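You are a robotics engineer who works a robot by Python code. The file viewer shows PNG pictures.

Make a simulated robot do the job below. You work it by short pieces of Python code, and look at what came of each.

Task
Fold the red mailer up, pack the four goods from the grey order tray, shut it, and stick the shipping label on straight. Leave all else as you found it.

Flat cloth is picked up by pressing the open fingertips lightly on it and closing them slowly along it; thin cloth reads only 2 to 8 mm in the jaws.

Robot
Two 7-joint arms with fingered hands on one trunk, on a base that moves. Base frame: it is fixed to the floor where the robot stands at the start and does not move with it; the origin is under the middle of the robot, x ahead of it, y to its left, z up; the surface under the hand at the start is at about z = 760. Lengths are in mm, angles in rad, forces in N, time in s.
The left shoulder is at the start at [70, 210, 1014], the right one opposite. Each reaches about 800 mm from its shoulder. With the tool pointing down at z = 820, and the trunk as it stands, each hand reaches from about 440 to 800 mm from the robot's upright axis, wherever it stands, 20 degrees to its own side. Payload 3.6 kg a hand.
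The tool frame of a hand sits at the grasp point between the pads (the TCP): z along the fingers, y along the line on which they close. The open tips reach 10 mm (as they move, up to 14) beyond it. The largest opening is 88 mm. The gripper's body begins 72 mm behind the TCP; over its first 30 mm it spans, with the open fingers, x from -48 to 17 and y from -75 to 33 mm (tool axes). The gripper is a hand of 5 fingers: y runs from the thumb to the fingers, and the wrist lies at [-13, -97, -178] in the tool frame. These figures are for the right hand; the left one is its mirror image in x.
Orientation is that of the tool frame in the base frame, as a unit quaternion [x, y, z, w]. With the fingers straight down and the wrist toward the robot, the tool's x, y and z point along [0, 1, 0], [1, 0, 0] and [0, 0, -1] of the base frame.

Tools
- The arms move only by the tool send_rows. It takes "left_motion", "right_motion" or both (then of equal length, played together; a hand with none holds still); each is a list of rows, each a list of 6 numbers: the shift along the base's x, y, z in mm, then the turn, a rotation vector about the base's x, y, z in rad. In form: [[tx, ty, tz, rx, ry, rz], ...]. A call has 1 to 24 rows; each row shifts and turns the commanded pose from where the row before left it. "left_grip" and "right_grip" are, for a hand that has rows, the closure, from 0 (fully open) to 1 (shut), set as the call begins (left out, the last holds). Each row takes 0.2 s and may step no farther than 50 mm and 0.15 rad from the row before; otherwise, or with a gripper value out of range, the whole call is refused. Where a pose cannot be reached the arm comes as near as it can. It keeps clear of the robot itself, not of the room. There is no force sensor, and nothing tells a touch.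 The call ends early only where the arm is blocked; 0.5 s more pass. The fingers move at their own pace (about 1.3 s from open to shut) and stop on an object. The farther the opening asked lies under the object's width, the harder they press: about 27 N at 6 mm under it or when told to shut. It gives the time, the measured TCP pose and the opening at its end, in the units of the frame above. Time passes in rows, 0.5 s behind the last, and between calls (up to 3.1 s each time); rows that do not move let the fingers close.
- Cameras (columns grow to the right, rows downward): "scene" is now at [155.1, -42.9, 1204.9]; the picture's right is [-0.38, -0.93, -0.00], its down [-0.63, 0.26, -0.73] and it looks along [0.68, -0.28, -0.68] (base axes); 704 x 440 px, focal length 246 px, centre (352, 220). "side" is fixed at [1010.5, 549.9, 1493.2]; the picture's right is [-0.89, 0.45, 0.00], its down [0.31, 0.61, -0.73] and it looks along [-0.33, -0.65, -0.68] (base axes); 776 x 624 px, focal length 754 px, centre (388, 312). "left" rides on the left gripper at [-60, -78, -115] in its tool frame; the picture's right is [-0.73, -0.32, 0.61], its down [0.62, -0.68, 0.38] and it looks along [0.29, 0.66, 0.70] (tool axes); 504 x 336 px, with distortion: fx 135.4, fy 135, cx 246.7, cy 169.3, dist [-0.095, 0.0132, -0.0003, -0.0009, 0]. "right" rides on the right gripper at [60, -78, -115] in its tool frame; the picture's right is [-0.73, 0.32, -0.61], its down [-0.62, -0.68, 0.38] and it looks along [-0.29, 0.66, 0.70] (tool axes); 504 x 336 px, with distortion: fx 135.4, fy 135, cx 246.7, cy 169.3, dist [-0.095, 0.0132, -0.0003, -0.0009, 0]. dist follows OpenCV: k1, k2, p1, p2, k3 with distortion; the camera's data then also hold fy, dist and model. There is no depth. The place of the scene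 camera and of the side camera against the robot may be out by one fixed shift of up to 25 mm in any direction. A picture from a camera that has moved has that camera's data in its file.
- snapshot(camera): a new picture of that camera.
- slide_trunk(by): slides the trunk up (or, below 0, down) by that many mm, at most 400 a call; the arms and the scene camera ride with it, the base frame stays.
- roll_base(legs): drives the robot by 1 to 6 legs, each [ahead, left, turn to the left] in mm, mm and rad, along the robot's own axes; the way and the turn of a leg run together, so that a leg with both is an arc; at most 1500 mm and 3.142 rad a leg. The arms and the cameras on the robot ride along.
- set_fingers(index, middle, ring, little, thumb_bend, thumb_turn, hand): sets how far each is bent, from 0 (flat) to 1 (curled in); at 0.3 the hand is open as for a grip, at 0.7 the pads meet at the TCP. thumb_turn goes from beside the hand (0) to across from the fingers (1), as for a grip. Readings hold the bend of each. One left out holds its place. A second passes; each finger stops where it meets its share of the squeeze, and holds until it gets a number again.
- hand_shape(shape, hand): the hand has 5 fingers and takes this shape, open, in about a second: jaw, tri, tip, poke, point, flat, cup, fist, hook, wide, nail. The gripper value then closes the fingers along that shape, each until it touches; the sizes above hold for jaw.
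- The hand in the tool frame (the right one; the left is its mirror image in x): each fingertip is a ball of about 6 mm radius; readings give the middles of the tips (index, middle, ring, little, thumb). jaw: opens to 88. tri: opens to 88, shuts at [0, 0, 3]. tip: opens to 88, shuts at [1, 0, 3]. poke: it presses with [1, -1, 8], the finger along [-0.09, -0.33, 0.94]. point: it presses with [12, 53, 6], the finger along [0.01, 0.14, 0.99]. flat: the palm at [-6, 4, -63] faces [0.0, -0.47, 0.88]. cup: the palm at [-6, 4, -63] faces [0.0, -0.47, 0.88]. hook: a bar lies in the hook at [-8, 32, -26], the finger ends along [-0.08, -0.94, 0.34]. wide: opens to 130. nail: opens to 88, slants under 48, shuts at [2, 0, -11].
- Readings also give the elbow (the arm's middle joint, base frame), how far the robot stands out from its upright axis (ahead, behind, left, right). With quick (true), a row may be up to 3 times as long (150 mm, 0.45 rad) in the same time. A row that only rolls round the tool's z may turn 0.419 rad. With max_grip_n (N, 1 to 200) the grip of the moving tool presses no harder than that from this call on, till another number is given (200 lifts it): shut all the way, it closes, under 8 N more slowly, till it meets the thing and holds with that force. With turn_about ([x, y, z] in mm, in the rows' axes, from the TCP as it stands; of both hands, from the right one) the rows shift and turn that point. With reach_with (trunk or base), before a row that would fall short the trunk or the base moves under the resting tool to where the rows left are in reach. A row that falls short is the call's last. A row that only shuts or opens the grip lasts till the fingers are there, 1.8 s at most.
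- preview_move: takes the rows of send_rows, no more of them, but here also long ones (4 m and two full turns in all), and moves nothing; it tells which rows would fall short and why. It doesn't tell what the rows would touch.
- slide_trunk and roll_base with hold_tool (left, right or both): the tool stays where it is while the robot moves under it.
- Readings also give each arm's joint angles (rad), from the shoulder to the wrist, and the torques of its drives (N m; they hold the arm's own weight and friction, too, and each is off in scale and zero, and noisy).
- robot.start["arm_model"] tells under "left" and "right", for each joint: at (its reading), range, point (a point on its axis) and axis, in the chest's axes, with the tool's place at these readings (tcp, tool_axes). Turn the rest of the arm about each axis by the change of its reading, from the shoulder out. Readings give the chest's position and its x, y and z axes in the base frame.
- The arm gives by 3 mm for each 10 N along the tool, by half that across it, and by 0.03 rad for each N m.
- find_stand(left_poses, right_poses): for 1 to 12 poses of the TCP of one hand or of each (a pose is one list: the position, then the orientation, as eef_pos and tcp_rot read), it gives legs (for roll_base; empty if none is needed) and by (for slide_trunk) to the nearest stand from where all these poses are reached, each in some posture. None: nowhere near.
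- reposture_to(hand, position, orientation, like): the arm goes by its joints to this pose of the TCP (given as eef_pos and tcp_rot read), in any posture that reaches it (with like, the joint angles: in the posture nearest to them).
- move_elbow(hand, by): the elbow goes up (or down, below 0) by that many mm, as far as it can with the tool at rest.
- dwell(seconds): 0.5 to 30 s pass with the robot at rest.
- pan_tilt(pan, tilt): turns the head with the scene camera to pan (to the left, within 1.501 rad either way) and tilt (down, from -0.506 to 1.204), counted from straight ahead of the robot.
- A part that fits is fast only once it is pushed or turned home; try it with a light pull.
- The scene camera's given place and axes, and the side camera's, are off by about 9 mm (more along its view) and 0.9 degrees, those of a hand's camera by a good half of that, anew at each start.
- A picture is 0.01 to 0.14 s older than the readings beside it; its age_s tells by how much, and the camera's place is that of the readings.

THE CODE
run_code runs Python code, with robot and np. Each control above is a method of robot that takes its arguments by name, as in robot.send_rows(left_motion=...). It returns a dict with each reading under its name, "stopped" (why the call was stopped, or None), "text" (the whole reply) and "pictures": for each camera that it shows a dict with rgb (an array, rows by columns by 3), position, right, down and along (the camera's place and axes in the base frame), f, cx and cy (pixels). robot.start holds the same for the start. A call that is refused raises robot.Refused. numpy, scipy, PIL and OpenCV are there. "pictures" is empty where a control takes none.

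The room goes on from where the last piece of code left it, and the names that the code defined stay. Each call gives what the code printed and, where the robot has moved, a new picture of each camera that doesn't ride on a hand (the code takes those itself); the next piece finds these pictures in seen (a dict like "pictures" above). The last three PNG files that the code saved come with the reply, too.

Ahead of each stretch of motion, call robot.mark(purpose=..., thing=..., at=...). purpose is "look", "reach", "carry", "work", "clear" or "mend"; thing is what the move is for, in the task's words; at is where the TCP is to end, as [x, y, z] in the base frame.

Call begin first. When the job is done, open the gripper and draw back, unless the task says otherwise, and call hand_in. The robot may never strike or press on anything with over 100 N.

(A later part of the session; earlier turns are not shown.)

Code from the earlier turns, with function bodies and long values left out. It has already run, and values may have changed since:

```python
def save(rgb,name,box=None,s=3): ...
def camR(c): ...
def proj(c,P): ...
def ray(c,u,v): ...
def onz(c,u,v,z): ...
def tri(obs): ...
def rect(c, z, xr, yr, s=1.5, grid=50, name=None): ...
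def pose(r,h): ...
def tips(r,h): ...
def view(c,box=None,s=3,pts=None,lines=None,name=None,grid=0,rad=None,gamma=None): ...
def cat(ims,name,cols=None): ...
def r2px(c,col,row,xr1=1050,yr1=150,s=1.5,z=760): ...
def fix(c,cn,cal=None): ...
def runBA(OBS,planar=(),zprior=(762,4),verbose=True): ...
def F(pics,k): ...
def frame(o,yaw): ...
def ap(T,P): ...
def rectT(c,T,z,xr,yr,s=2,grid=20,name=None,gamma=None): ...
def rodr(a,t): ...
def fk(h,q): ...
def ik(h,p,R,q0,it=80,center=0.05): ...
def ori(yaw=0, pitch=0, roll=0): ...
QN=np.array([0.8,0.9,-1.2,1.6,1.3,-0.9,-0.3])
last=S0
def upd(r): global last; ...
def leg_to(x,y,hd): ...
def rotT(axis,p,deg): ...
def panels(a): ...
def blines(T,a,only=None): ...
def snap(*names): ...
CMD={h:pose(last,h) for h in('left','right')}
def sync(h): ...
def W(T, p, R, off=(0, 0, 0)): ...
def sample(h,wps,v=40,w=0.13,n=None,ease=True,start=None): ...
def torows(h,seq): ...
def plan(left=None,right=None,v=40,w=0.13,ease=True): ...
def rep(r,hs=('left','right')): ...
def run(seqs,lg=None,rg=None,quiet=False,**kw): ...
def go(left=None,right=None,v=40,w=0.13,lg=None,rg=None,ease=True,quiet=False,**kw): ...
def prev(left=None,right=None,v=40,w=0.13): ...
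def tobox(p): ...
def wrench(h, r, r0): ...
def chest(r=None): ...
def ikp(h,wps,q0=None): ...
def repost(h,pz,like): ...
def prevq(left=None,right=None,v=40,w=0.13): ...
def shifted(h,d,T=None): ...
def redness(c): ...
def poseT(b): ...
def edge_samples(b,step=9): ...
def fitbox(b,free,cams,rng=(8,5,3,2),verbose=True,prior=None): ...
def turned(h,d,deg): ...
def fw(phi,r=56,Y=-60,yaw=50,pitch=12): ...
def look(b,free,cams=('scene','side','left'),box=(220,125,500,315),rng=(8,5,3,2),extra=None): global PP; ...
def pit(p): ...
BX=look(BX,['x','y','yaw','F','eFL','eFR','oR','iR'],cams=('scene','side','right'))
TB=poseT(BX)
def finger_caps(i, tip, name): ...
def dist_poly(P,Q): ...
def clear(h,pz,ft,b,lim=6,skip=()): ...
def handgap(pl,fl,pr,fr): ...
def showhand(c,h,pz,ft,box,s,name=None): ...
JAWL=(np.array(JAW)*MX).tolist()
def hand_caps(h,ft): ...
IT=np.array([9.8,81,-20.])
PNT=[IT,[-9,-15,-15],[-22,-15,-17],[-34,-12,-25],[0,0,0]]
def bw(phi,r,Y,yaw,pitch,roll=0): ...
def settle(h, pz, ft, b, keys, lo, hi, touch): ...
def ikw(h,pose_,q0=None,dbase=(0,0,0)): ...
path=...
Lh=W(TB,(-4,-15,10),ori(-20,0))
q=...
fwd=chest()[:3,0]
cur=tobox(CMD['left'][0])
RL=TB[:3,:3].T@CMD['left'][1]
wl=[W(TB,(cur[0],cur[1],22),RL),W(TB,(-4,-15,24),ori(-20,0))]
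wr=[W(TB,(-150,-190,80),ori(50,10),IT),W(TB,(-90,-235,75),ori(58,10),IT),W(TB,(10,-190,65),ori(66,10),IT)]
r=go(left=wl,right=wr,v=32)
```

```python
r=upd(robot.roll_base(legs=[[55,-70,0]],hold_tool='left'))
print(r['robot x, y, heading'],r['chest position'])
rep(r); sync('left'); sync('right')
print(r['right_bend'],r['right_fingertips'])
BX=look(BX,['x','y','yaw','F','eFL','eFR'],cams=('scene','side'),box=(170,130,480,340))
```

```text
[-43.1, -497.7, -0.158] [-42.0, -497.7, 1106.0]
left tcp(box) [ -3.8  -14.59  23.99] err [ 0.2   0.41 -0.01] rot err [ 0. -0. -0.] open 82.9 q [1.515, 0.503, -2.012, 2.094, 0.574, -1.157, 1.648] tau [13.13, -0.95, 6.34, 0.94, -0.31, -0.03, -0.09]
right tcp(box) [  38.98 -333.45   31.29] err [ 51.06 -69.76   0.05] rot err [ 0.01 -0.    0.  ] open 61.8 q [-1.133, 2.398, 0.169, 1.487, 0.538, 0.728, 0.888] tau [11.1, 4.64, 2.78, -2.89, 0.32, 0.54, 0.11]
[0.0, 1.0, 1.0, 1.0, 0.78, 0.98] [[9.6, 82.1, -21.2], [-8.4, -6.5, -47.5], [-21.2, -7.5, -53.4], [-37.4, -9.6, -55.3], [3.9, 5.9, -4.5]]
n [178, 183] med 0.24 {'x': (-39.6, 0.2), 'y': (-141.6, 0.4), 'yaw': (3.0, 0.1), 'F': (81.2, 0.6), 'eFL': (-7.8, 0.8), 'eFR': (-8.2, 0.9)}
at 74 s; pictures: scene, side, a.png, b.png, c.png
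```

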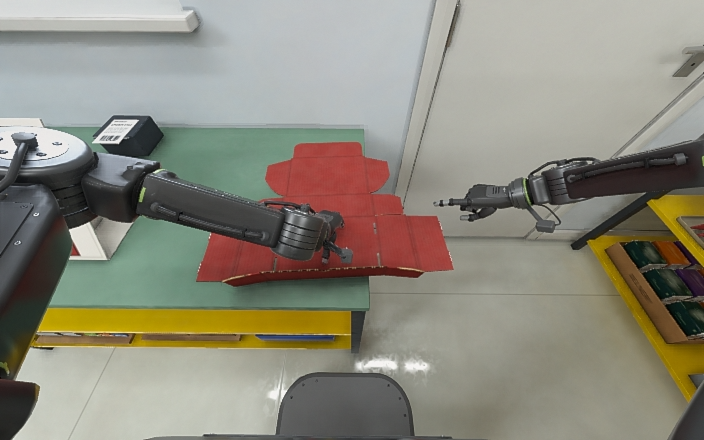

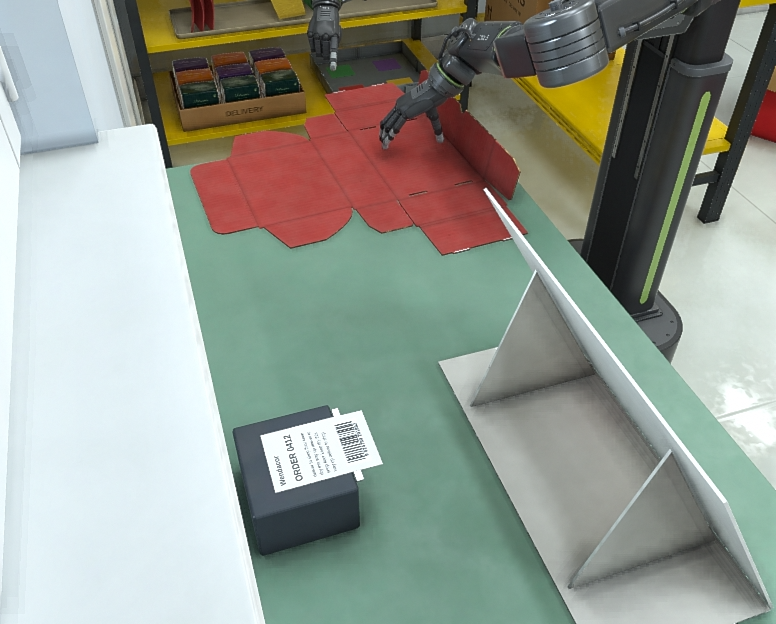

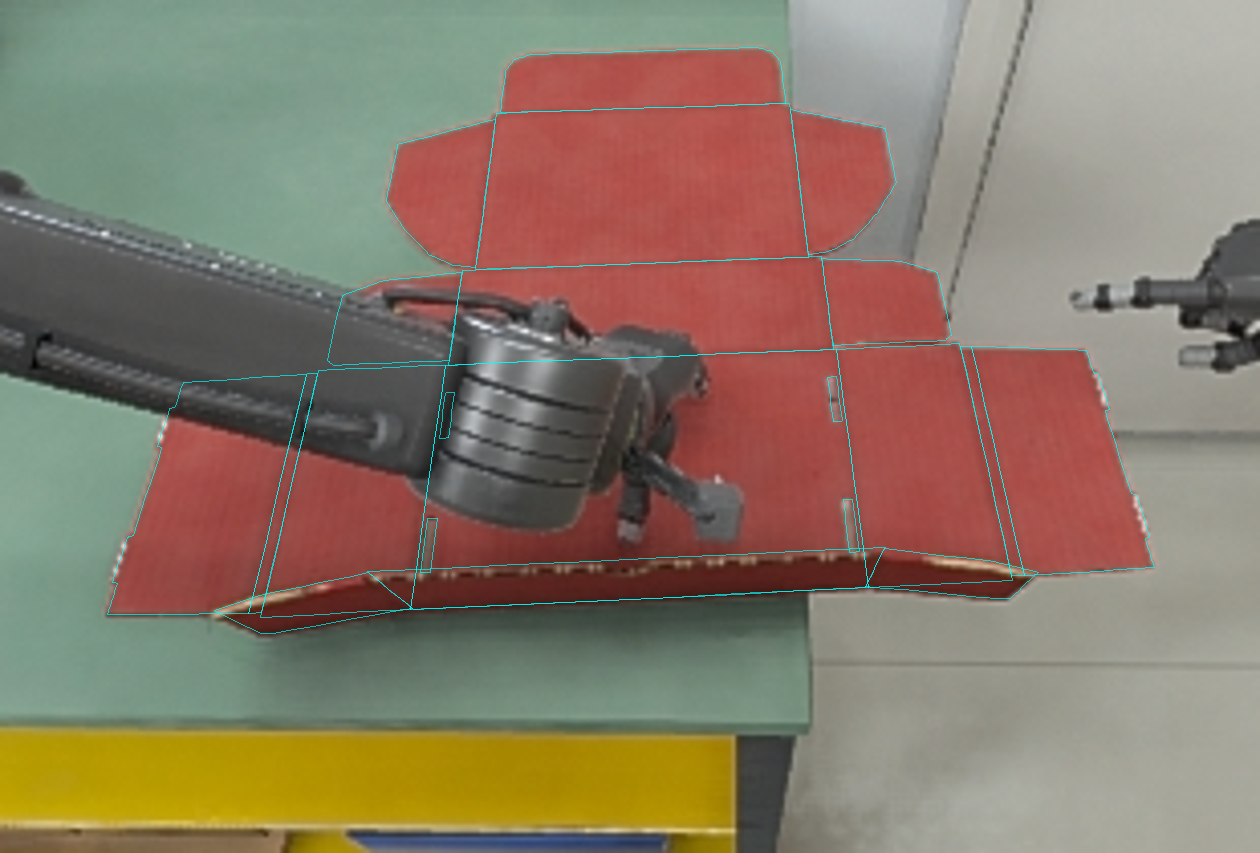

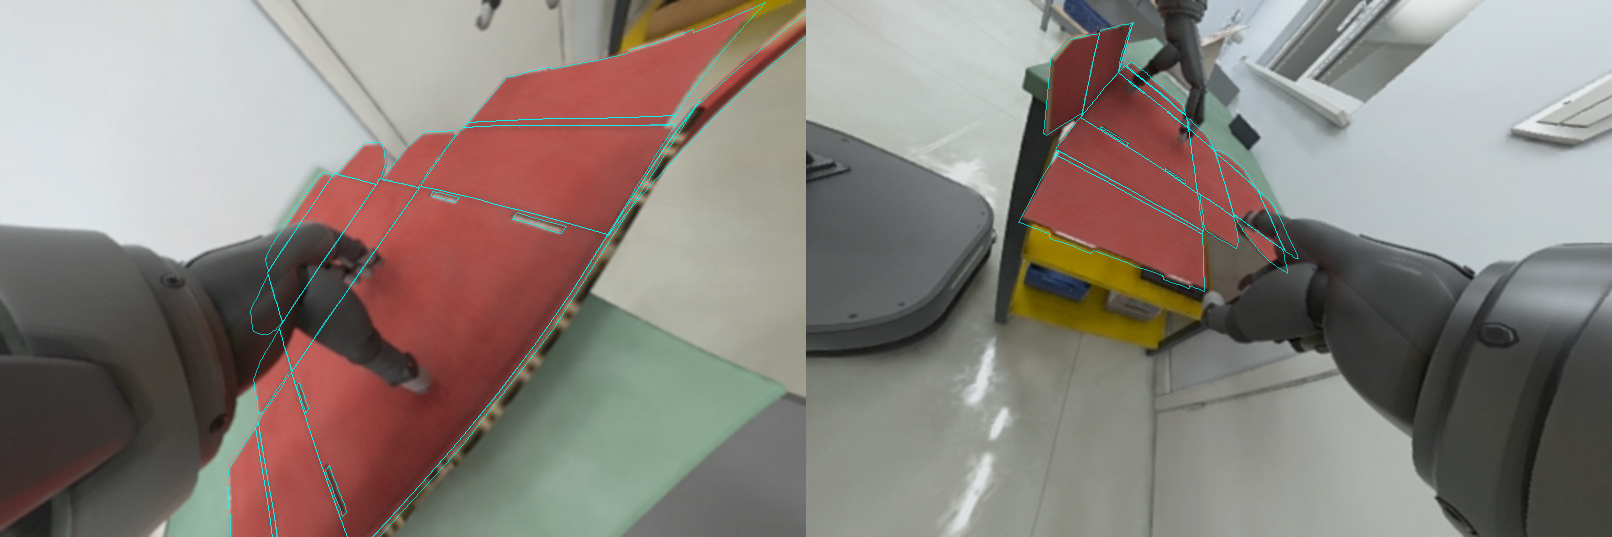

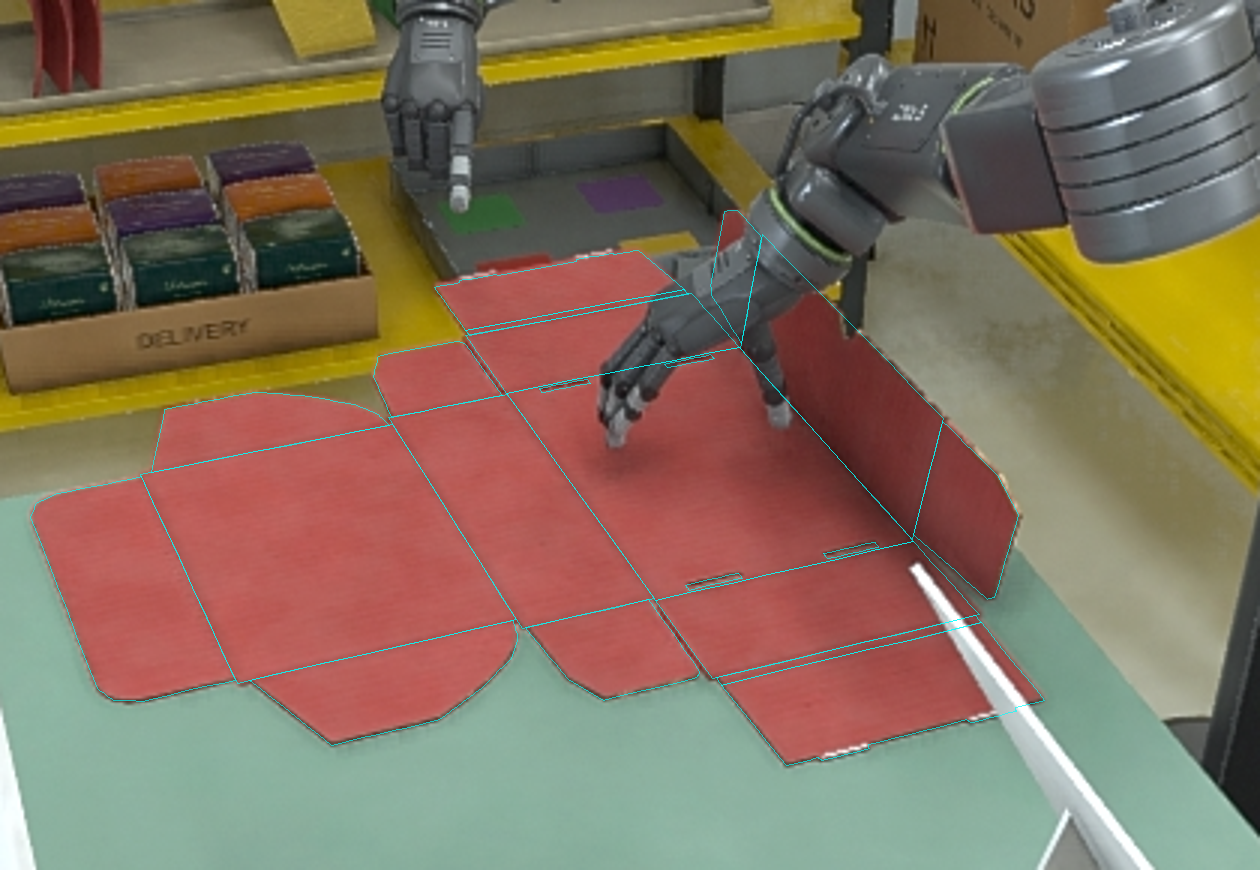

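```python
TB=poseT(BX)
PNT=last['right_fingertips']; IT=np.array(PNT[0])
print(tobox(last['right_elbow']))
path=[(None,W(TB,(134,-226,35),ori(72,11),IT)),(None,W(TB,(136,-220,-13),ori(73,12),IT)),
 (0,W(TB,(140,-160,-13),ori(75,14),IT)),(0,W(TB,(142,-112,-12),ori(76,16),IT)),(0,bw(8,61,-111,76,17)),(0,bw(25,62,-97,77,16)),(0,bw(45,68,-90,79,10)),(0,bw(65,86,-85,82,4)),(0,bw(80,105,-80,84,0)),(0,bw(98,110,-70,85,-3)),(0,bw(120,110,-55,84,-12)),(0,bw(136,108,-50,80,-18))]
r=prev(right=[p for _,p in path])
q0=np.array(last['right_joint angles'])
for i,(f_,pz) in enumerate(path):
    q,ep,er,mg,pts=ikw('right',pz,QN); b=dict(BX); s=''
    q0,ep0,er0,mg0,pts0=ikw('right',pz,q0)
    if f_ is not None:
        th,k,n=settle('right',pz,PNT,b,'B',0,175,['B','lid']); b['B']=th; s=f'B={th} by {k}:{n}'
        for key in('eBR','dR'):
            a,_,n=settle('right',pz,PNT,b,key,0,100,[key]); b[key]=a; s+=f' {key}={a}({n})'
    print(f'ep{ep:3.0f} mg{mg:5.2f} / this branch ep{ep0:3.0f}',s,'||',clear('right',pz,PNT,b,skip=('B','lid','eBR','dR') if f_ is not None else ()))
```

```text
[-188.12 -445.31  416.89]
15 rows: right hand would fall short: row 1, 2, 3, 4, 5, 6, 7 (row 1: joint 1, 2 at its end (1 is at the shoulder); short by 7.0 mm and 0.0 rad; another posture of the arm reaches the last pose; with reach_with the robot looks for a place from which the rows are in reach)
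right fingertips at the last pose, as now bent (base frame): [[406.0, -579.0, 835.0], [403.0, -655.0, 888.0], [415.0, -659.0, 893.0], [430.0, -664.0, 897.0], [392.0, -654.0, 843.0]]
ep  0 mg 0.24 / this branch ep 60  || 
ep  0 mg 0.21 / this branch ep 97  || 
ep  0 mg 0.26 / this branch ep111 B=0 by None:None eBR=9.0(index) dR=0(None) || 
ep  0 mg 0.30 / this branch ep125 B=0 by None:None eBR=101.0(index) dR=0(None) || bench:index 4
ep  0 mg 0.30 / this branch ep112 B=22.0 by B:index eBR=24.0(index) dR=0(None) || 
ep  0 mg 0.33 / this branch ep101 B=45.0 by B:index eBR=25.0(index) dR=0(None) || 
ep  0 mg 0.34 / this branch ep 78 B=65.0 by B:index eBR=18.0(palm) dR=0(None) || 
ep  0 mg 0.32 / this branch ep 54 B=78.0 by lid:index eBR=0(None) dR=15.0(palm) || 
ep  0 mg 0.30 / this branch ep 34 B=88.0 by lid:index eBR=0(None) dR=14.0(palm) || 
ep  0 mg 0.33 / this branch ep 16 B=103.0 by lid:index eBR=0(None) dR=5.0(palm) || 
ep  0 mg 0.34 / this branch ep 10 B=124.0 by lid:index eBR=0(None) dR=9.0(thumb) || 
ep  0 mg 0.33 / this branch ep 13 B=140.0 by lid:index eBR=0(None) dR=0(None) ||
at 74 s; pictures: scene, side
```

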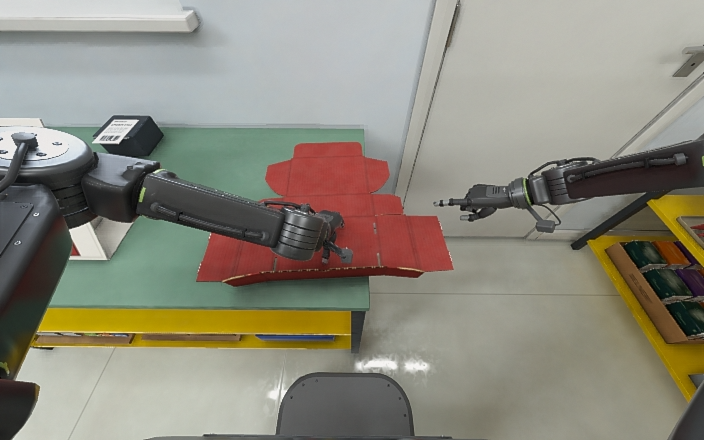

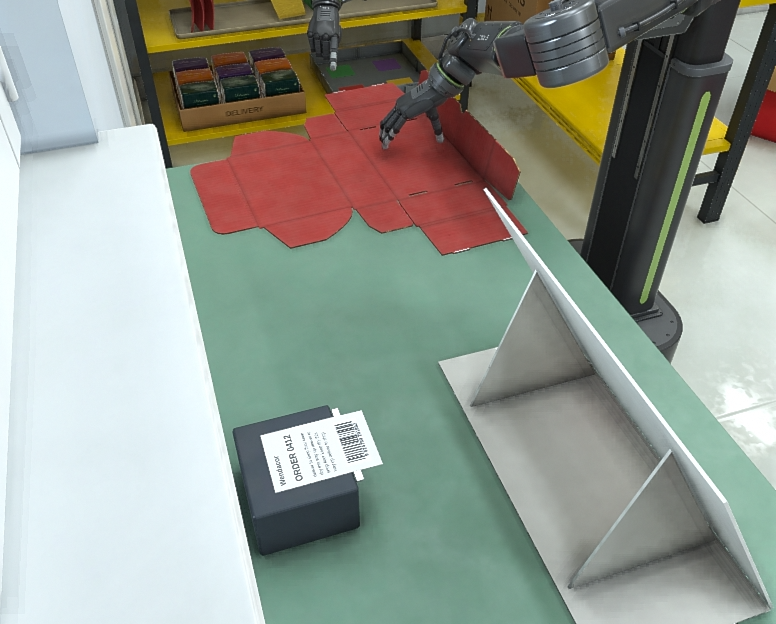

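```python
def simjoint(h,pz,like,ft,b,n=13):
    qs,ep,er,mg,pts=ikw(h,pz,like); q=np.array(last[h+'_joint angles']); C=chest(); print('target',qs,round(ep),round(mg,2))
    for t in np.linspace(0,1,n):
        p,R,pts,_=fk(h,q+(qs-q)*t); pw=(ap(C,p),C[:3,:3]@R)
        print(np.round(tobox(pw[0])),'tip',np.round(tobox(pw[0]+pw[1]@np.array(ft[0]))),'elbow',np.round(tobox(ap(C,pts[3]))),clear(h,pw,ft,b,lim=40))
    return qs
tg=W(TB,(125,-250,70),ori(70,10),IT)
qs=simjoint('right',tg,QN,PNT,BX)
```

```text
target [ 0.99  0.85 -1.05  1.09  2.01 -1.16 -1.34] 0 0.25
[  38. -334.   33.] tip [  61. -260.   68.] elbow [-186. -444.  417.] 
[  81. -439.   81.] tip [ 112. -366.  111.] elbow [-229. -471.  437.] 
[  89. -543.  124.] tip [ 132. -475.  151.] elbow [-273. -494.  443.] 
[  66. -635.  149.] tip [ 122. -576.  174.] elbow [-315. -512.  434.] 
[  26. -704.  148.] tip [  93. -657.  172.] elbow [-349. -525.  414.] 
[ -14. -742.  121.] tip [  61. -707.  142.] elbow [-374. -533.  384.] 
[ -41. -747.   75.] tip [  38. -720.   92.] elbow [-385. -535.  348.] 
[ -47. -719.   24.] tip [  34. -695.   37.] elbow [-383. -533.  310.] 
[ -30. -664.  -18.] tip [  49. -635.   -8.] elbow [-367. -526.  276.] 
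[   3. -589.  -41.] tip [  77. -548.  -30.] elbow [-338. -514.  248.] 
[  43. -503.  -39.] tip [ 105. -447.  -22.] elbow [-301. -498.  231.] 
[  80. -413.  -12.] tip [ 124. -344.   14.] elbow [-258. -477.  227.] 
[ 108. -326.   35.] tip [ 125. -250.   70.] elbow [-213. -452.  236.]
at 74 s; pictures: none, as the robot has not moved
```

```python
qs=simjoint('right',tg,np.array([0.99,0.85,-1.05,1.09,-1.13,1.16,1.8]),PNT,BX)
q0=qs
for i,(f_,pz) in enumerate(path):
    q0,ep0,er0,mg0,pts0=ikw('right',pz,q0); print(round(ep0),round(mg0,2),q0)
```

```text
target [ 1.21  0.89 -1.46  1.09 -0.84  1.04  1.71] 0 0.38
[  38. -334.   33.] tip [  61. -260.   68.] elbow [-186. -444.  417.] 
[  37. -421.   75.] tip [  66. -347.  107.] elbow [-230. -471.  440.] 
[  17. -492.  105.] tip [  53. -421.  136.] elbow [-276. -493.  448.] 
[ -12. -544.  117.] tip [  30. -477.  149.] elbow [-320. -511.  440.] 
[ -41. -576.  110.] tip [   6. -514.  145.] elbow [-355. -524.  419.] 
[ -62. -586.   89.] tip [ -11. -529.  127.] elbow [-379. -532.  389.] 
[ -68. -576.   59.] tip [ -17. -523.  102.] elbow [-389. -535.  352.] 
[ -59. -550.   30.] tip [  -9. -498.   75.] elbow [-383. -534.  316.] 
[ -37. -510.    6.] tip [  11. -457.   53.] elbow [-364. -528.  284.] 
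[  -5. -463.   -6.] tip [  38. -407.   42.] elbow [-332. -517.  261.] 
[  32. -413.   -5.] tip [  68. -351.   41.] elbow [-292. -502.  250.] 
[  70. -366.    8.] tip [  97. -297.   51.] elbow [-248. -483.  254.] 
[ 108. -326.   35.] tip [ 125. -250.   70.] elbow [-205. -460.  272.] 
0 0.38 [ 1.16  0.77 -1.48  0.94 -0.79  1.03  1.6 ]
0 0.34 [ 1.08  0.63 -1.45  0.7  -0.74  1.08  1.43]
0 0.4 [ 1.06  0.56 -1.43  0.75 -0.77  1.01  1.48]
0 0.45 [ 1.04  0.5  -1.41  0.78 -0.8   0.96  1.52]
0 0.47 [ 1.06  0.54 -1.41  0.86 -0.8   0.95  1.56]
0 0.5 [ 1.1   0.57 -1.44  0.97 -0.84  0.92  1.65]
0 0.5 [ 1.22  0.6  -1.52  1.1  -0.95  0.92  1.83]
0 0.45 [ 1.36  0.62 -1.62  1.21 -1.01  0.96  1.97]
0 0.43 [ 1.47  0.65 -1.69  1.34 -1.04  0.99  2.09]
0 0.45 [ 1.53  0.7  -1.74  1.52 -1.13  0.96  2.24]
0 0.44 [ 1.62  0.69 -1.82  1.73 -1.32  0.97  2.55]
0 0.19 [ 1.61  0.68 -1.83  1.85 -1.5   1.02  2.81]
at 74 s; pictures: none, as the robot has not moved
```

```python
r=go(left=[W(TB,(-4,-15,4),ori(-20,0))],right=[shifted('right',(0,-10,60))],v=20)
tg=W(TB,(125,-255,125),ori(70,10),IT)
qa=ikw('right',tg,QN)[0]; qb=ikw('right',tg,np.array([0.99,0.85,-1.05,1.09,-1.13,1.16,1.8]))[0]
for like in(qa,qb):
    try:
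        t0=last['clock']; r=repost('right',tg,like); print('took',r['clock']-t0); break
    except robot.Refused as e: print('refused',e)
```

```text
left tcp(box) [ -3.88 -15.47  10.79] err [ 0.12 -0.47  6.79] rot err [-0.01 -0.03  0.  ] open 87.8 q [1.473, 0.496, -2.023, 2.073, 0.506, -1.155, 1.669] tau [7.52, 0.07, 1.98, 0.03, 0.9, 0.09, -0.05]
right tcp(box) [  41.72 -344.68   91.99] err [ 1.87 -0.77  0.7 ] rot err [-0. -0.  0.] open 61.8 q [-0.944, 2.382, 0.106, 1.534, 0.428, 0.78, 1.038] tau [10.81, 6.5, 2.67, -3.08, 0.35, 0.45, 0.1]
right tcp(box) [ 107.36 -331.68   91.19] err [-0.26 -0.88  1.32] rot err [-0. -0. -0.] open 61.8 q [-1.173, 2.501, 0.3, 1.182, 0.36, 0.937, 1.171] tau [12.88, 3.98, 2.45, -3.69, 0.43, 0.24, 0.14]
took 3.8000000000000114
at 80 s; pictures: scene, side
```

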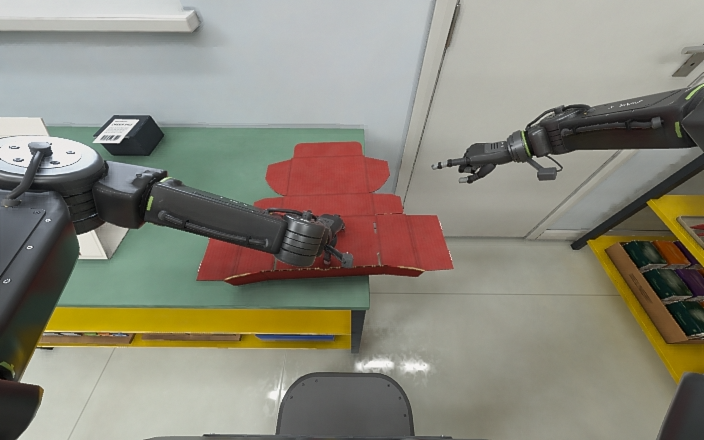

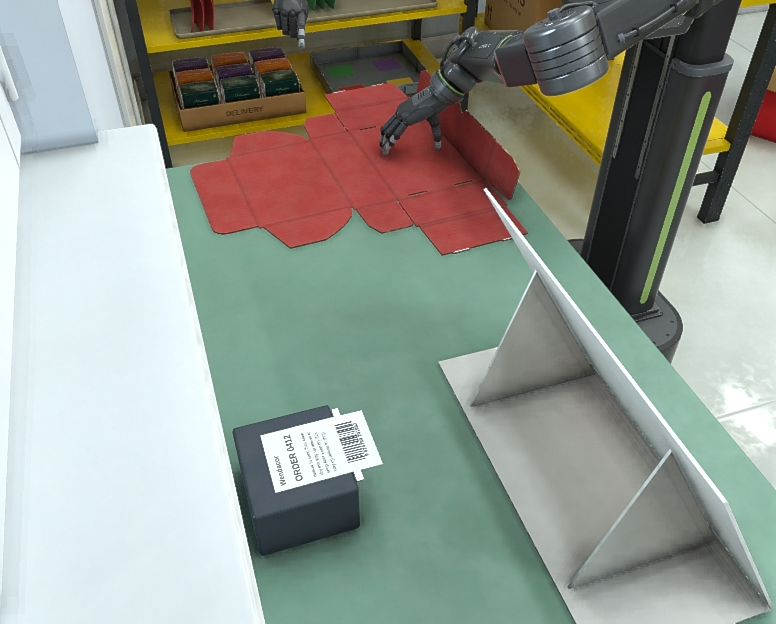

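```python
sync('right')
C=chest(); qn=np.array(last['right_joint angles']); goal=path[0][1][0]
res=[]
for X in(-120,-60,0,60):
  for Y in(-300,-380,-460,-540):
    for Z in(90,160):
      for yw in(50,70):
        pz=W(TB,(X,Y,Z),ori(yw,10))
        for seed in([0.4,1.2,-0.6,1.6,1.9,-1,-1],[0.8,1.1,-1.2,1.6,-1.2,.8,1.9]):
            Ci=np.linalg.inv(C); q,ep,er,mg,pts=ik('right',ap(Ci,pz[0]),Ci[:3,:3]@pz[1],seed,it=25,center=0.01)
            if ep>2 or mg<.1 or q[1]>1.4 or q[0]<0.1: continue
            Pp=np.array([ap(C,fk('right',qn+(q-qn)*t)[0]) for t in np.linspace(0,1,13)])
            e=Pp[-1]-Pp[0]; t=np.clip((Pp-Pp[0])@e/(e@e),0,1); dev=np.linalg.norm(Pp-Pp[0]-np.outer(t,e),axis=1).max()
            sink=min(Pp[0,2],Pp[-1,2])-Pp[:,2].min(); L=np.linalg.norm(np.diff(Pp,axis=0),axis=1).sum()+np.linalg.norm(goal-Pp[-1])
            res.append((L,dev,sink,X,Y,Z,yw,q))
for x in sorted([x for x in res if x[1]<175 and x[2]<40],key=lambda x:x[0])[:14]: print(np.round(x[:7]),x[7])
```

```text
[ 885.  158.    0.    0. -540.   90.   50.] [ 0.86  1.36 -1.    1.13 -0.82  1.18  1.7 ]
at 80 s; pictures: none, as the robot has not moved
```

```python
Ci=np.linalg.inv(C); res=[]
def track(h,q,seq,it=8):
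    for pz in seq: q,ep,er,mg,pts=ik(h,ap(Ci,pz[0]),Ci[:3,:3]@pz[1],q,it=it,center=0)
    return q,ep
Bs=[]
for X in(-120,-60,0,60):
  for Y in(-340,-400,-460):
    for yw in(60,75):
        pz=W(TB,(X,Y,80),ori(yw,10))
        for seed in([0.4,1.2,-0.6,1.6,1.9,-1,-1],[0.8,1.1,-1.2,1.6,-1.2,.8,1.9]):
            q,ep,er,mg,pts=ik('right',ap(Ci,pz[0]),Ci[:3,:3]@pz[1],seed,it=25,center=0.01)
            if ep<2 and mg>.1 and q[1]<1.35 and q[0]>.1: Bs.append((X,Y,yw,pz,q))
for XA in(-120,-60,0):
  for YA in(-340,-400,-460):
    pa=W(TB,(XA,YA,90),ori(65,10)); qa,ep=track('right',qn,sample('right',[pa],v=30))
    if ep>3: continue
    for X,Y,yw,pz,q in Bs:
        Pp=np.array([ap(C,fk('right',qa+(q-qa)*t)[0]) for t in np.linspace(0,1,9)])
        e=Pp[-1]-Pp[0]; t=np.clip((Pp-Pp[0])@e/(e@e+1e-9),0,1); dev=np.linalg.norm(Pp-Pp[0]-np.outer(t,e),axis=1).max()
        sink=min(Pp[0,2],Pp[-1,2])-Pp[:,2].min(); L=np.linalg.norm(pa[0]-CMD['right'][0])+np.linalg.norm(np.diff(Pp,axis=0),axis=1).sum()+np.linalg.norm(goal-Pp[-1])
        res.append((L,dev,sink,XA,YA,X,Y,yw,qa,q))
for x in sorted([x for x in res if x[1]<150 and x[2]<35],key=lambda x:x[0])[:14]: print(np.round(x[:8]),x[8],x[9])
```

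```text
[ 495.   68.    2.  -60. -340.    0. -340.   60.] [-0.59  2.16 -0.14  1.94  0.21  0.57  1.05] [ 0.88  1.34 -1.11  1.77 -1.06  0.84  2.11]
[ 503.   72.    2.  -60. -340.    0. -340.   75.] [-0.59  2.16 -0.14  1.94  0.21  0.57  1.05] [ 0.93  1.25 -1.1   1.61 -0.98  1.09  1.85]
[ 517.   45.   10.  -60. -400.    0. -340.   60.] [-0.57  2.11 -0.22  1.77  0.16  0.75  1.04] [ 0.88  1.34 -1.11  1.77 -1.06  0.84  2.11]
[ 522.   47.    8.  -60. -400.    0. -340.   75.] [-0.57  2.11 -0.22  1.77  0.16  0.75  1.04] [ 0.93  1.25 -1.1   1.61 -0.98  1.09  1.85]
[ 522.   86.    9.  -60. -340.   60. -340.   60.] [-0.59  2.16 -0.14  1.94  0.21  0.57  1.05] [ 0.99  1.15 -1.13  1.51 -1.1   0.94  2.1 ]
[ 526.   33.    2. -120. -340.    0. -340.   60.] [-0.32  2.12 -0.45  2.12  0.17  0.52  0.97] [ 0.88  1.34 -1.11  1.77 -1.06  0.84  2.11]
[ 528.   36.    2. -120. -340.    0. -340.   75.] [-0.32  2.12 -0.45  2.12  0.17  0.52  0.97] [ 0.93  1.25 -1.1   1.61 -0.98  1.09  1.85]
[ 533.  125.    4.    0. -340.    0. -340.   60.] [-0.82  2.25  0.07  1.73  0.28  0.65  1.09] [ 0.88  1.34 -1.11  1.77 -1.06  0.84  2.11]
[ 537.   77.    0.  -60. -340.    0. -400.   75.] [-0.59  2.16 -0.14  1.94  0.21  0.57  1.05] [ 0.93  1.26 -1.08  1.43 -0.91  1.22  1.69]
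[ 538.   66.    5.  -60. -400.    0. -400.   75.] [-0.57  2.11 -0.22  1.77  0.16  0.75  1.04] [ 0.93  1.26 -1.08  1.43 -0.91  1.22  1.69]
[ 539.   95.   11.  -60. -340.   60. -340.   75.] [-0.59  2.16 -0.14  1.94  0.21  0.57  1.05] [ 1.05  1.05 -1.14  1.33 -1.02  1.19  1.82]
[ 539.   57.   20.  -60. -400.   60. -340.   60.] [-0.57  2.11 -0.22  1.77  0.16  0.75  1.04] [ 0.99  1.15 -1.13  1.51 -1.1   0.94  2.1 ]
[ 541.   15.    8. -120. -400.    0. -340.   75.] [-0.28  2.09 -0.54  1.94  0.14  0.72  0.95] [ 0.93  1.25 -1.1   1.61 -0.98  1.09  1.85]
[ 541.   17.   11. -120. -400.    0. -340.   60.] [-0.28  2.09 -0.54  1.94  0.14  0.72  0.95] [ 0.88  1.34 -1.11  1.77 -1.06  0.84  2.11]
at 80 s; pictures: none, as the robot has not moved
```

```python
for x in sorted([x for x in res if x[1]<175 and x[2]<42 and x[9][5]<0],key=lambda x:x[0])[:10]: print(np.round(x[:8]),x[8],x[9])
```

```text
[ 711.  167.   16.  -60. -340.    0. -340.   60.] [-0.59  2.16 -0.14  1.94  0.21  0.57  1.05] [ 0.46  1.24 -0.56  1.77  1.9  -0.99 -0.95]
[ 716.  128.   16. -120. -340.    0. -340.   60.] [-0.32  2.12 -0.45  2.12  0.17  0.52  0.97] [ 0.46  1.24 -0.56  1.77  1.9  -0.99 -0.95]
[ 731.  163.   20.  -60. -400.    0. -340.   60.] [-0.57  2.11 -0.22  1.77  0.16  0.75  1.04] [ 0.46  1.24 -0.56  1.77  1.9  -0.99 -0.95]
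[ 744.  151.   20. -120. -400.    0. -340.   60.] [-0.28  2.09 -0.54  1.94  0.14  0.72  0.95] [ 0.46  1.24 -0.56  1.77  1.9  -0.99 -0.95]
[ 770.  170.   25. -120. -340.   60. -340.   60.] [-0.32  2.12 -0.45  2.12  0.17  0.52  0.97] [ 0.68  1.03 -0.64  1.51  1.8  -1.13 -0.97]
[ 786.  119.   18. -120. -340.    0. -400.   60.] [-0.32  2.12 -0.45  2.12  0.17  0.52  0.97] [ 0.44  1.27 -0.51  1.59  2.02 -1.09 -1.14]
[ 786.  147.   24.  -60. -460.    0. -340.   60.] [-0.61  2.06 -0.22  1.55  0.13  0.94  1.02] [ 0.46  1.24 -0.56  1.77  1.9  -0.99 -0.95]
[ 787.  157.   17.  -60. -340.    0. -400.   60.] [-0.59  2.16 -0.14  1.94  0.21  0.57  1.05] [ 0.44  1.27 -0.51  1.59  2.02 -1.09 -1.14]
[ 794.  166.   31. -120. -340.    0. -340.   75.] [-0.32  2.12 -0.45  2.12  0.17  0.52  0.97] [ 0.59  1.14 -0.62  1.61  1.97 -1.24 -1.2 ]
[ 800.  157.   25. -120. -460.    0. -340.   60.] [-0.3   2.06 -0.57  1.73  0.11  0.91  0.93] [ 0.46  1.24 -0.56  1.77  1.9  -0.99 -0.95]
at 80 s; pictures: none, as the robot has not moved
```

```python
robot.mark(purpose='mend',thing='red mailer back wall',at=W(TB,(20,-340,85),ori(62,10))[0].tolist())
r=go(right=[W(TB,(-115,-340,95),ori(62,10))])
tg=W(TB,(20,-340,85),ori(62,10))
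qs=simjoint('right',tg,np.array([0.5,1.2,-0.6,1.7,1.9,-1,-0.95]),PNT,BX)
```

```text
right tcp(box) [-115.   -337.92   93.59] err [ 0.    2.08 -1.41] rot err [ 0. -0. -0.] open 61.8 q [-0.286, 2.115, -0.457, 2.149, 0.197, 0.478, 0.991] tau [5.79, 9.84, 2.93, -0.57, 0.24, 0.41, 0.08]
target [ 0.67  1.21 -0.75  1.67  1.94 -1.02 -1.  ] 0 0.4
[-116. -338.   95.] tip [ -88. -265.  130.] elbow [-344. -501.  479.] 
[ -72. -364.  102.] tip [ -41. -294.  140.] elbow [-360. -510.  463.] 
[ -39. -396.  109.] tip [  -2. -328.  147.] elbow [-374. -519.  445.] 
[ -15. -427.  112.] tip [  27. -363.  149.] elbow [-384. -525.  425.] 
[  -0. -455.  110.] tip [  48. -394.  146.] elbow [-390. -530.  404.] 
[   8. -475.  103.] tip [  62. -418.  137.] elbow [-393. -534.  382.] 
[  11. -485.   93.] tip [  70. -431.  123.] elbow [-392. -536.  360.] 
[  13. -483.   81.] tip [  74. -430.  107.] elbow [-387. -536.  338.] 
[  14. -471.   70.] tip [  75. -416.   94.] elbow [-379. -535.  318.] 
[  16. -448.   63.] tip [  74. -389.   85.] elbow [-367. -532.  299.] 
[  18. -416.   62.] tip [  69. -353.   86.] elbow [-352. -527.  283.] 
[  19. -380.   69.] tip [  61. -311.   97.] elbow [-335. -521.  268.] 
[  20. -340.   85.] tip [  48. -267.  120.] elbow [-315. -513.  257.]
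at 82 s; pictures: scene, side
```

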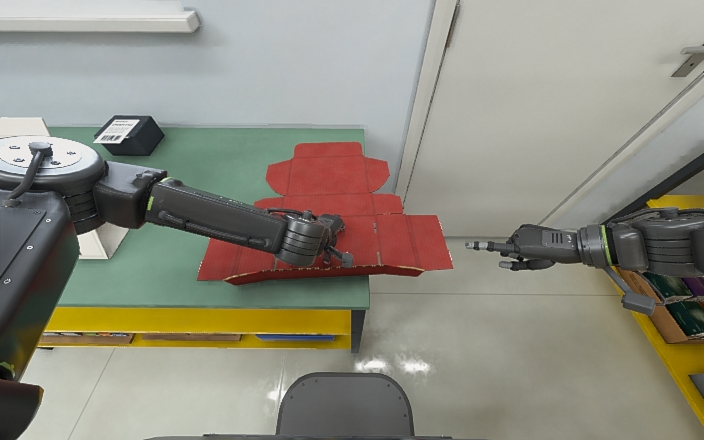

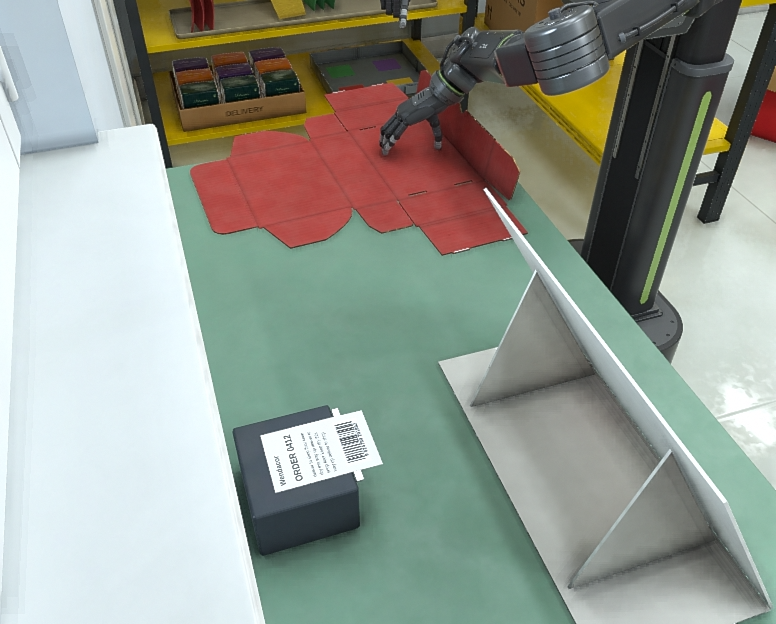

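```python
r=repost('right',tg,qs)
print(tobox(r['right_elbow']))
print(prevq(right=[p for _,p in path]))
```

```text
right tcp(box) [  21.04 -338.78   85.99] err [1.04 1.22 0.99] rot err [-0. -0.  0.] open 61.8 q [0.634, 1.196, -0.696, 1.682, 1.916, -1.04, -0.979] tau [7.88, 8.26, 5.52, 0.83, 0.5, 0.4, 0.08]
[-314.04 -513.48  252.69]
16 rows: every row is in reach
at 87 s; pictures: scene, side
```

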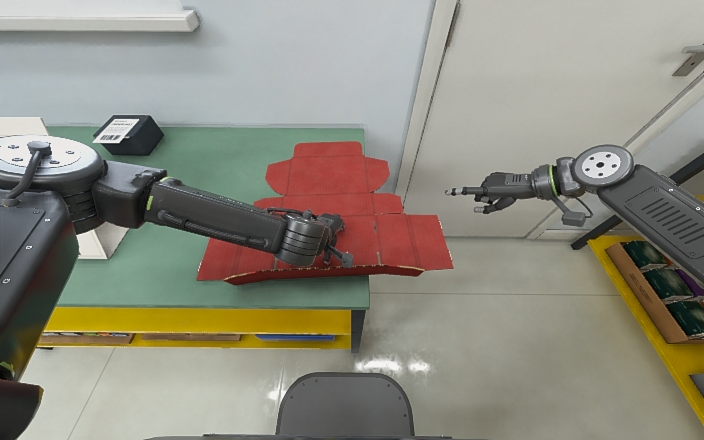

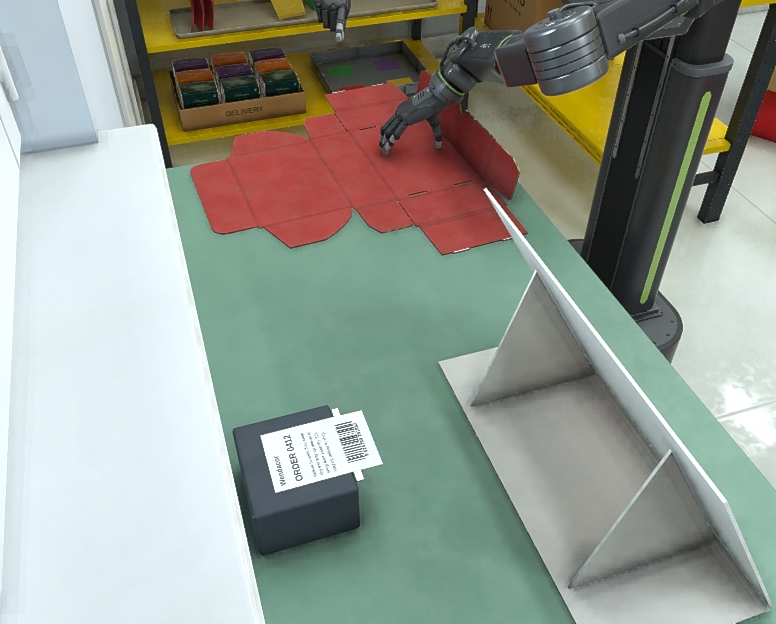

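```python
robot.mark(purpose='reach',thing='red mailer back wall',at=path[3][1][0].tolist())
w1=[path[0][1],W(TB,(136,-222,-16),ori(73,12),IT),W(TB,(138,-205,-16),ori(73.5,13),IT),W(TB,(140,-160,-15),ori(75,14),IT),W(TB,(142,-113,-14),ori(76,16),IT)]
r=go(right=w1,v=24)
print(tobox(tips(r,'right')))
BX=look(BX,['x','y','yaw','eBR'],cams=('scene','side'),box=(220,130,500,320))
```

```text
right tcp(box) [ 135.73 -186.2   -57.31] err [ 2.1   0.03 -0.3 ] rot err [0.   0.01 0.  ] open 60.5 q [0.855, 0.4, -0.822, 0.757, 1.798, -1.147, -1.524] tau [13.08, 2.39, 2.69, 3.05, 0.82, -0.06, 0.07]
[[ 141.78 -113.57  -17.21]
 [ 139.45 -207.08  -13.5 ]
 [ 151.27 -212.7    -8.18]
 [ 166.38 -219.08   -7.03]
 [ 133.05 -180.97  -51.33]]
n [174, 146] med 0.33 {'x': (-39.0, 0.2), 'y': (-141.9, 0.5), 'yaw': (3.0, 0.1), 'eBR': (23.0, 1.4)}
at 90 s; pictures: scene, side, a.png, b.png, c.png
```

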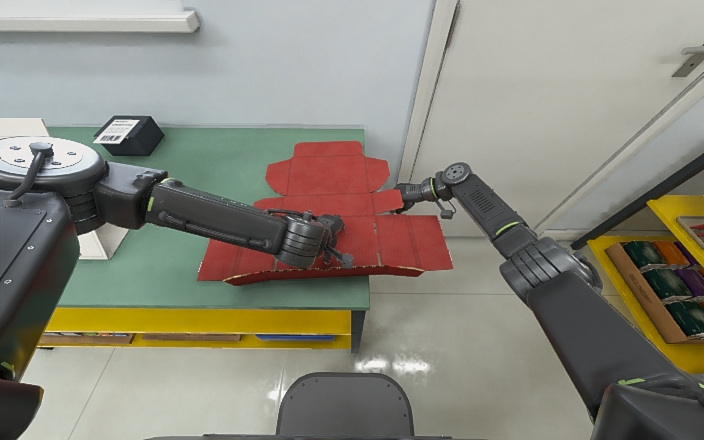

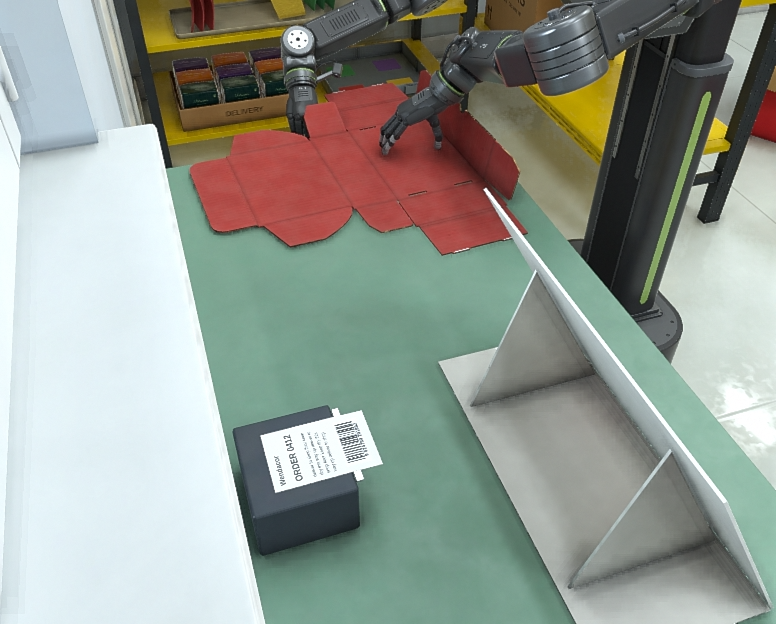

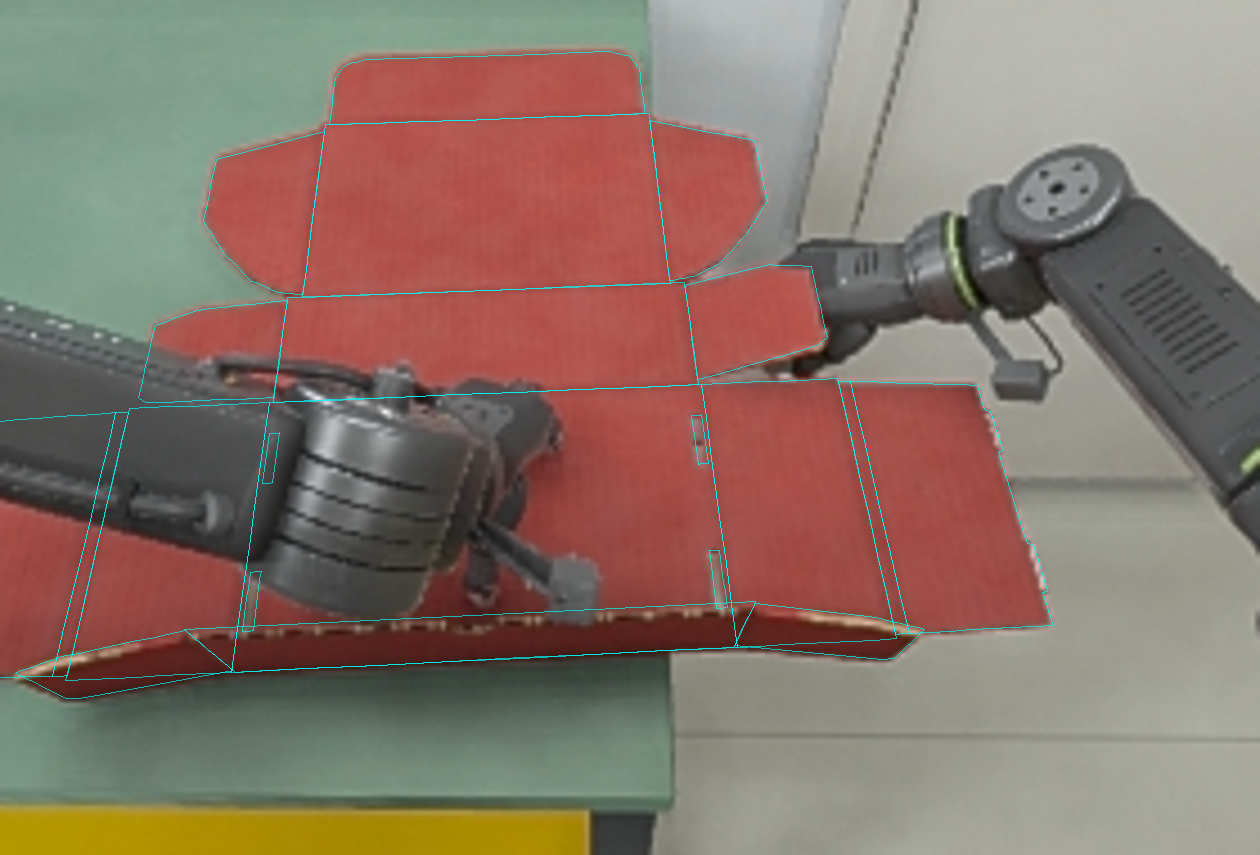

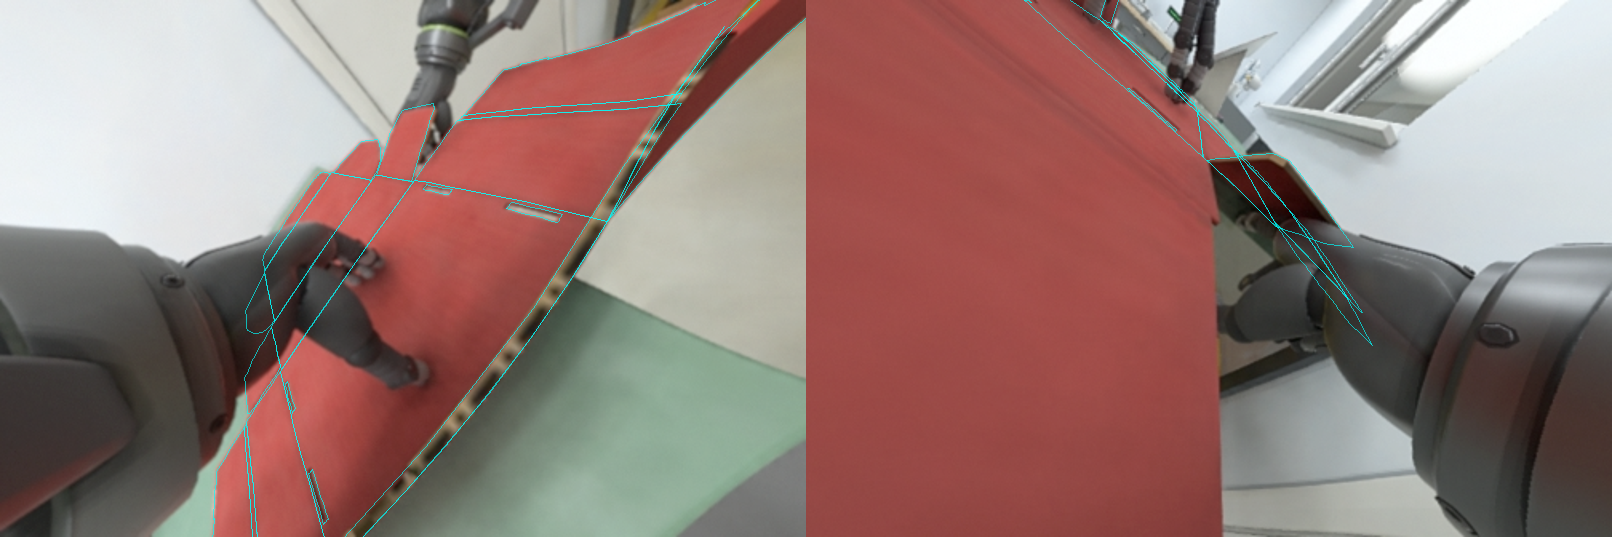

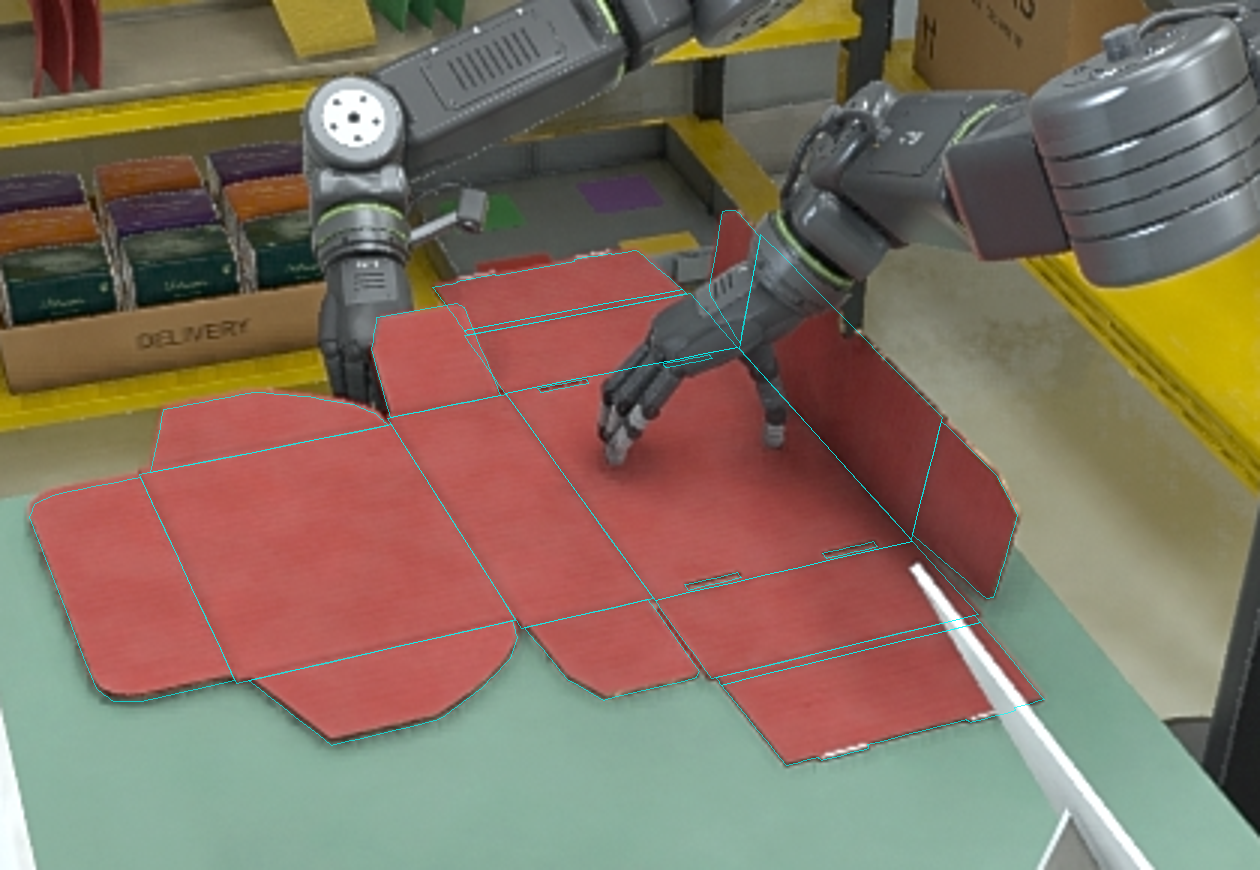

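```python
w2=[W(TB,(142,-112,-5),ori(76,17),IT),bw(8,61,-110,76,17),bw(25,62,-97,77,16),bw(45,68,-90,79,10),bw(56,76,-87,81,7),bw(65,86,-85,82,4),bw(80,105,-80,84,0),bw(92,110,-72,85,-2)]
robot.mark(purpose='work',thing='red mailer back wall',at=w2[-1][0].tolist())
r=go(right=w2,v=11)
rep(r,['left'])
print(tobox(tips(r,'right')))
BX.update(B=92,lid=8,eBR=4,dR=5)
BX=look(BX,['x','y','yaw','B','lid','eBR','dR'],cams=('scene','side'),box=(180,90,500,320),rng=(12,8,5,3,2))
```

```text
right tcp(box) [  81.15 -154.4    90.39] err [ 1.14  0.92 -1.22] rot err [ 0. -0. -0.] open 50.7 q [1.201, 0.665, -1.232, 1.475, 1.721, -1.218, -0.857] tau [12.54, 2.54, 5.86, 0.97, 0.34, 0.32, 0.08]
left tcp(box) [ -2.47 -14.52   9.59] err [1.53 0.48 5.59] rot err [-0.   -0.01  0.  ] open 78.2 q [1.477, 0.494, -2.021, 2.07, 0.52, -1.152, 1.663] tau [6.28, -1.3, 1.64, 2.36, 1.39, 0.58, -0.07]
[[  79.39  -82.6    99.26]
 [  89.02 -160.01  138.09]
 [ 101.69 -161.95  144.04]
 [ 117.09 -164.78  146.11]
 [  77.81 -148.02   94.68]]
n [109, 64] med 0.27 {'x': (-45.5, 0.3), 'y': (-129.5, 0.5), 'yaw': (9.6, 0.1), 'B': (101.7, 1.8), 'lid': (-0.3, 2.4), 'eBR': (40.6, 3.9), 'dR': (41.2, 6.4)}
at 95 s; pictures: scene, side, a.png, b.png, c.png
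```

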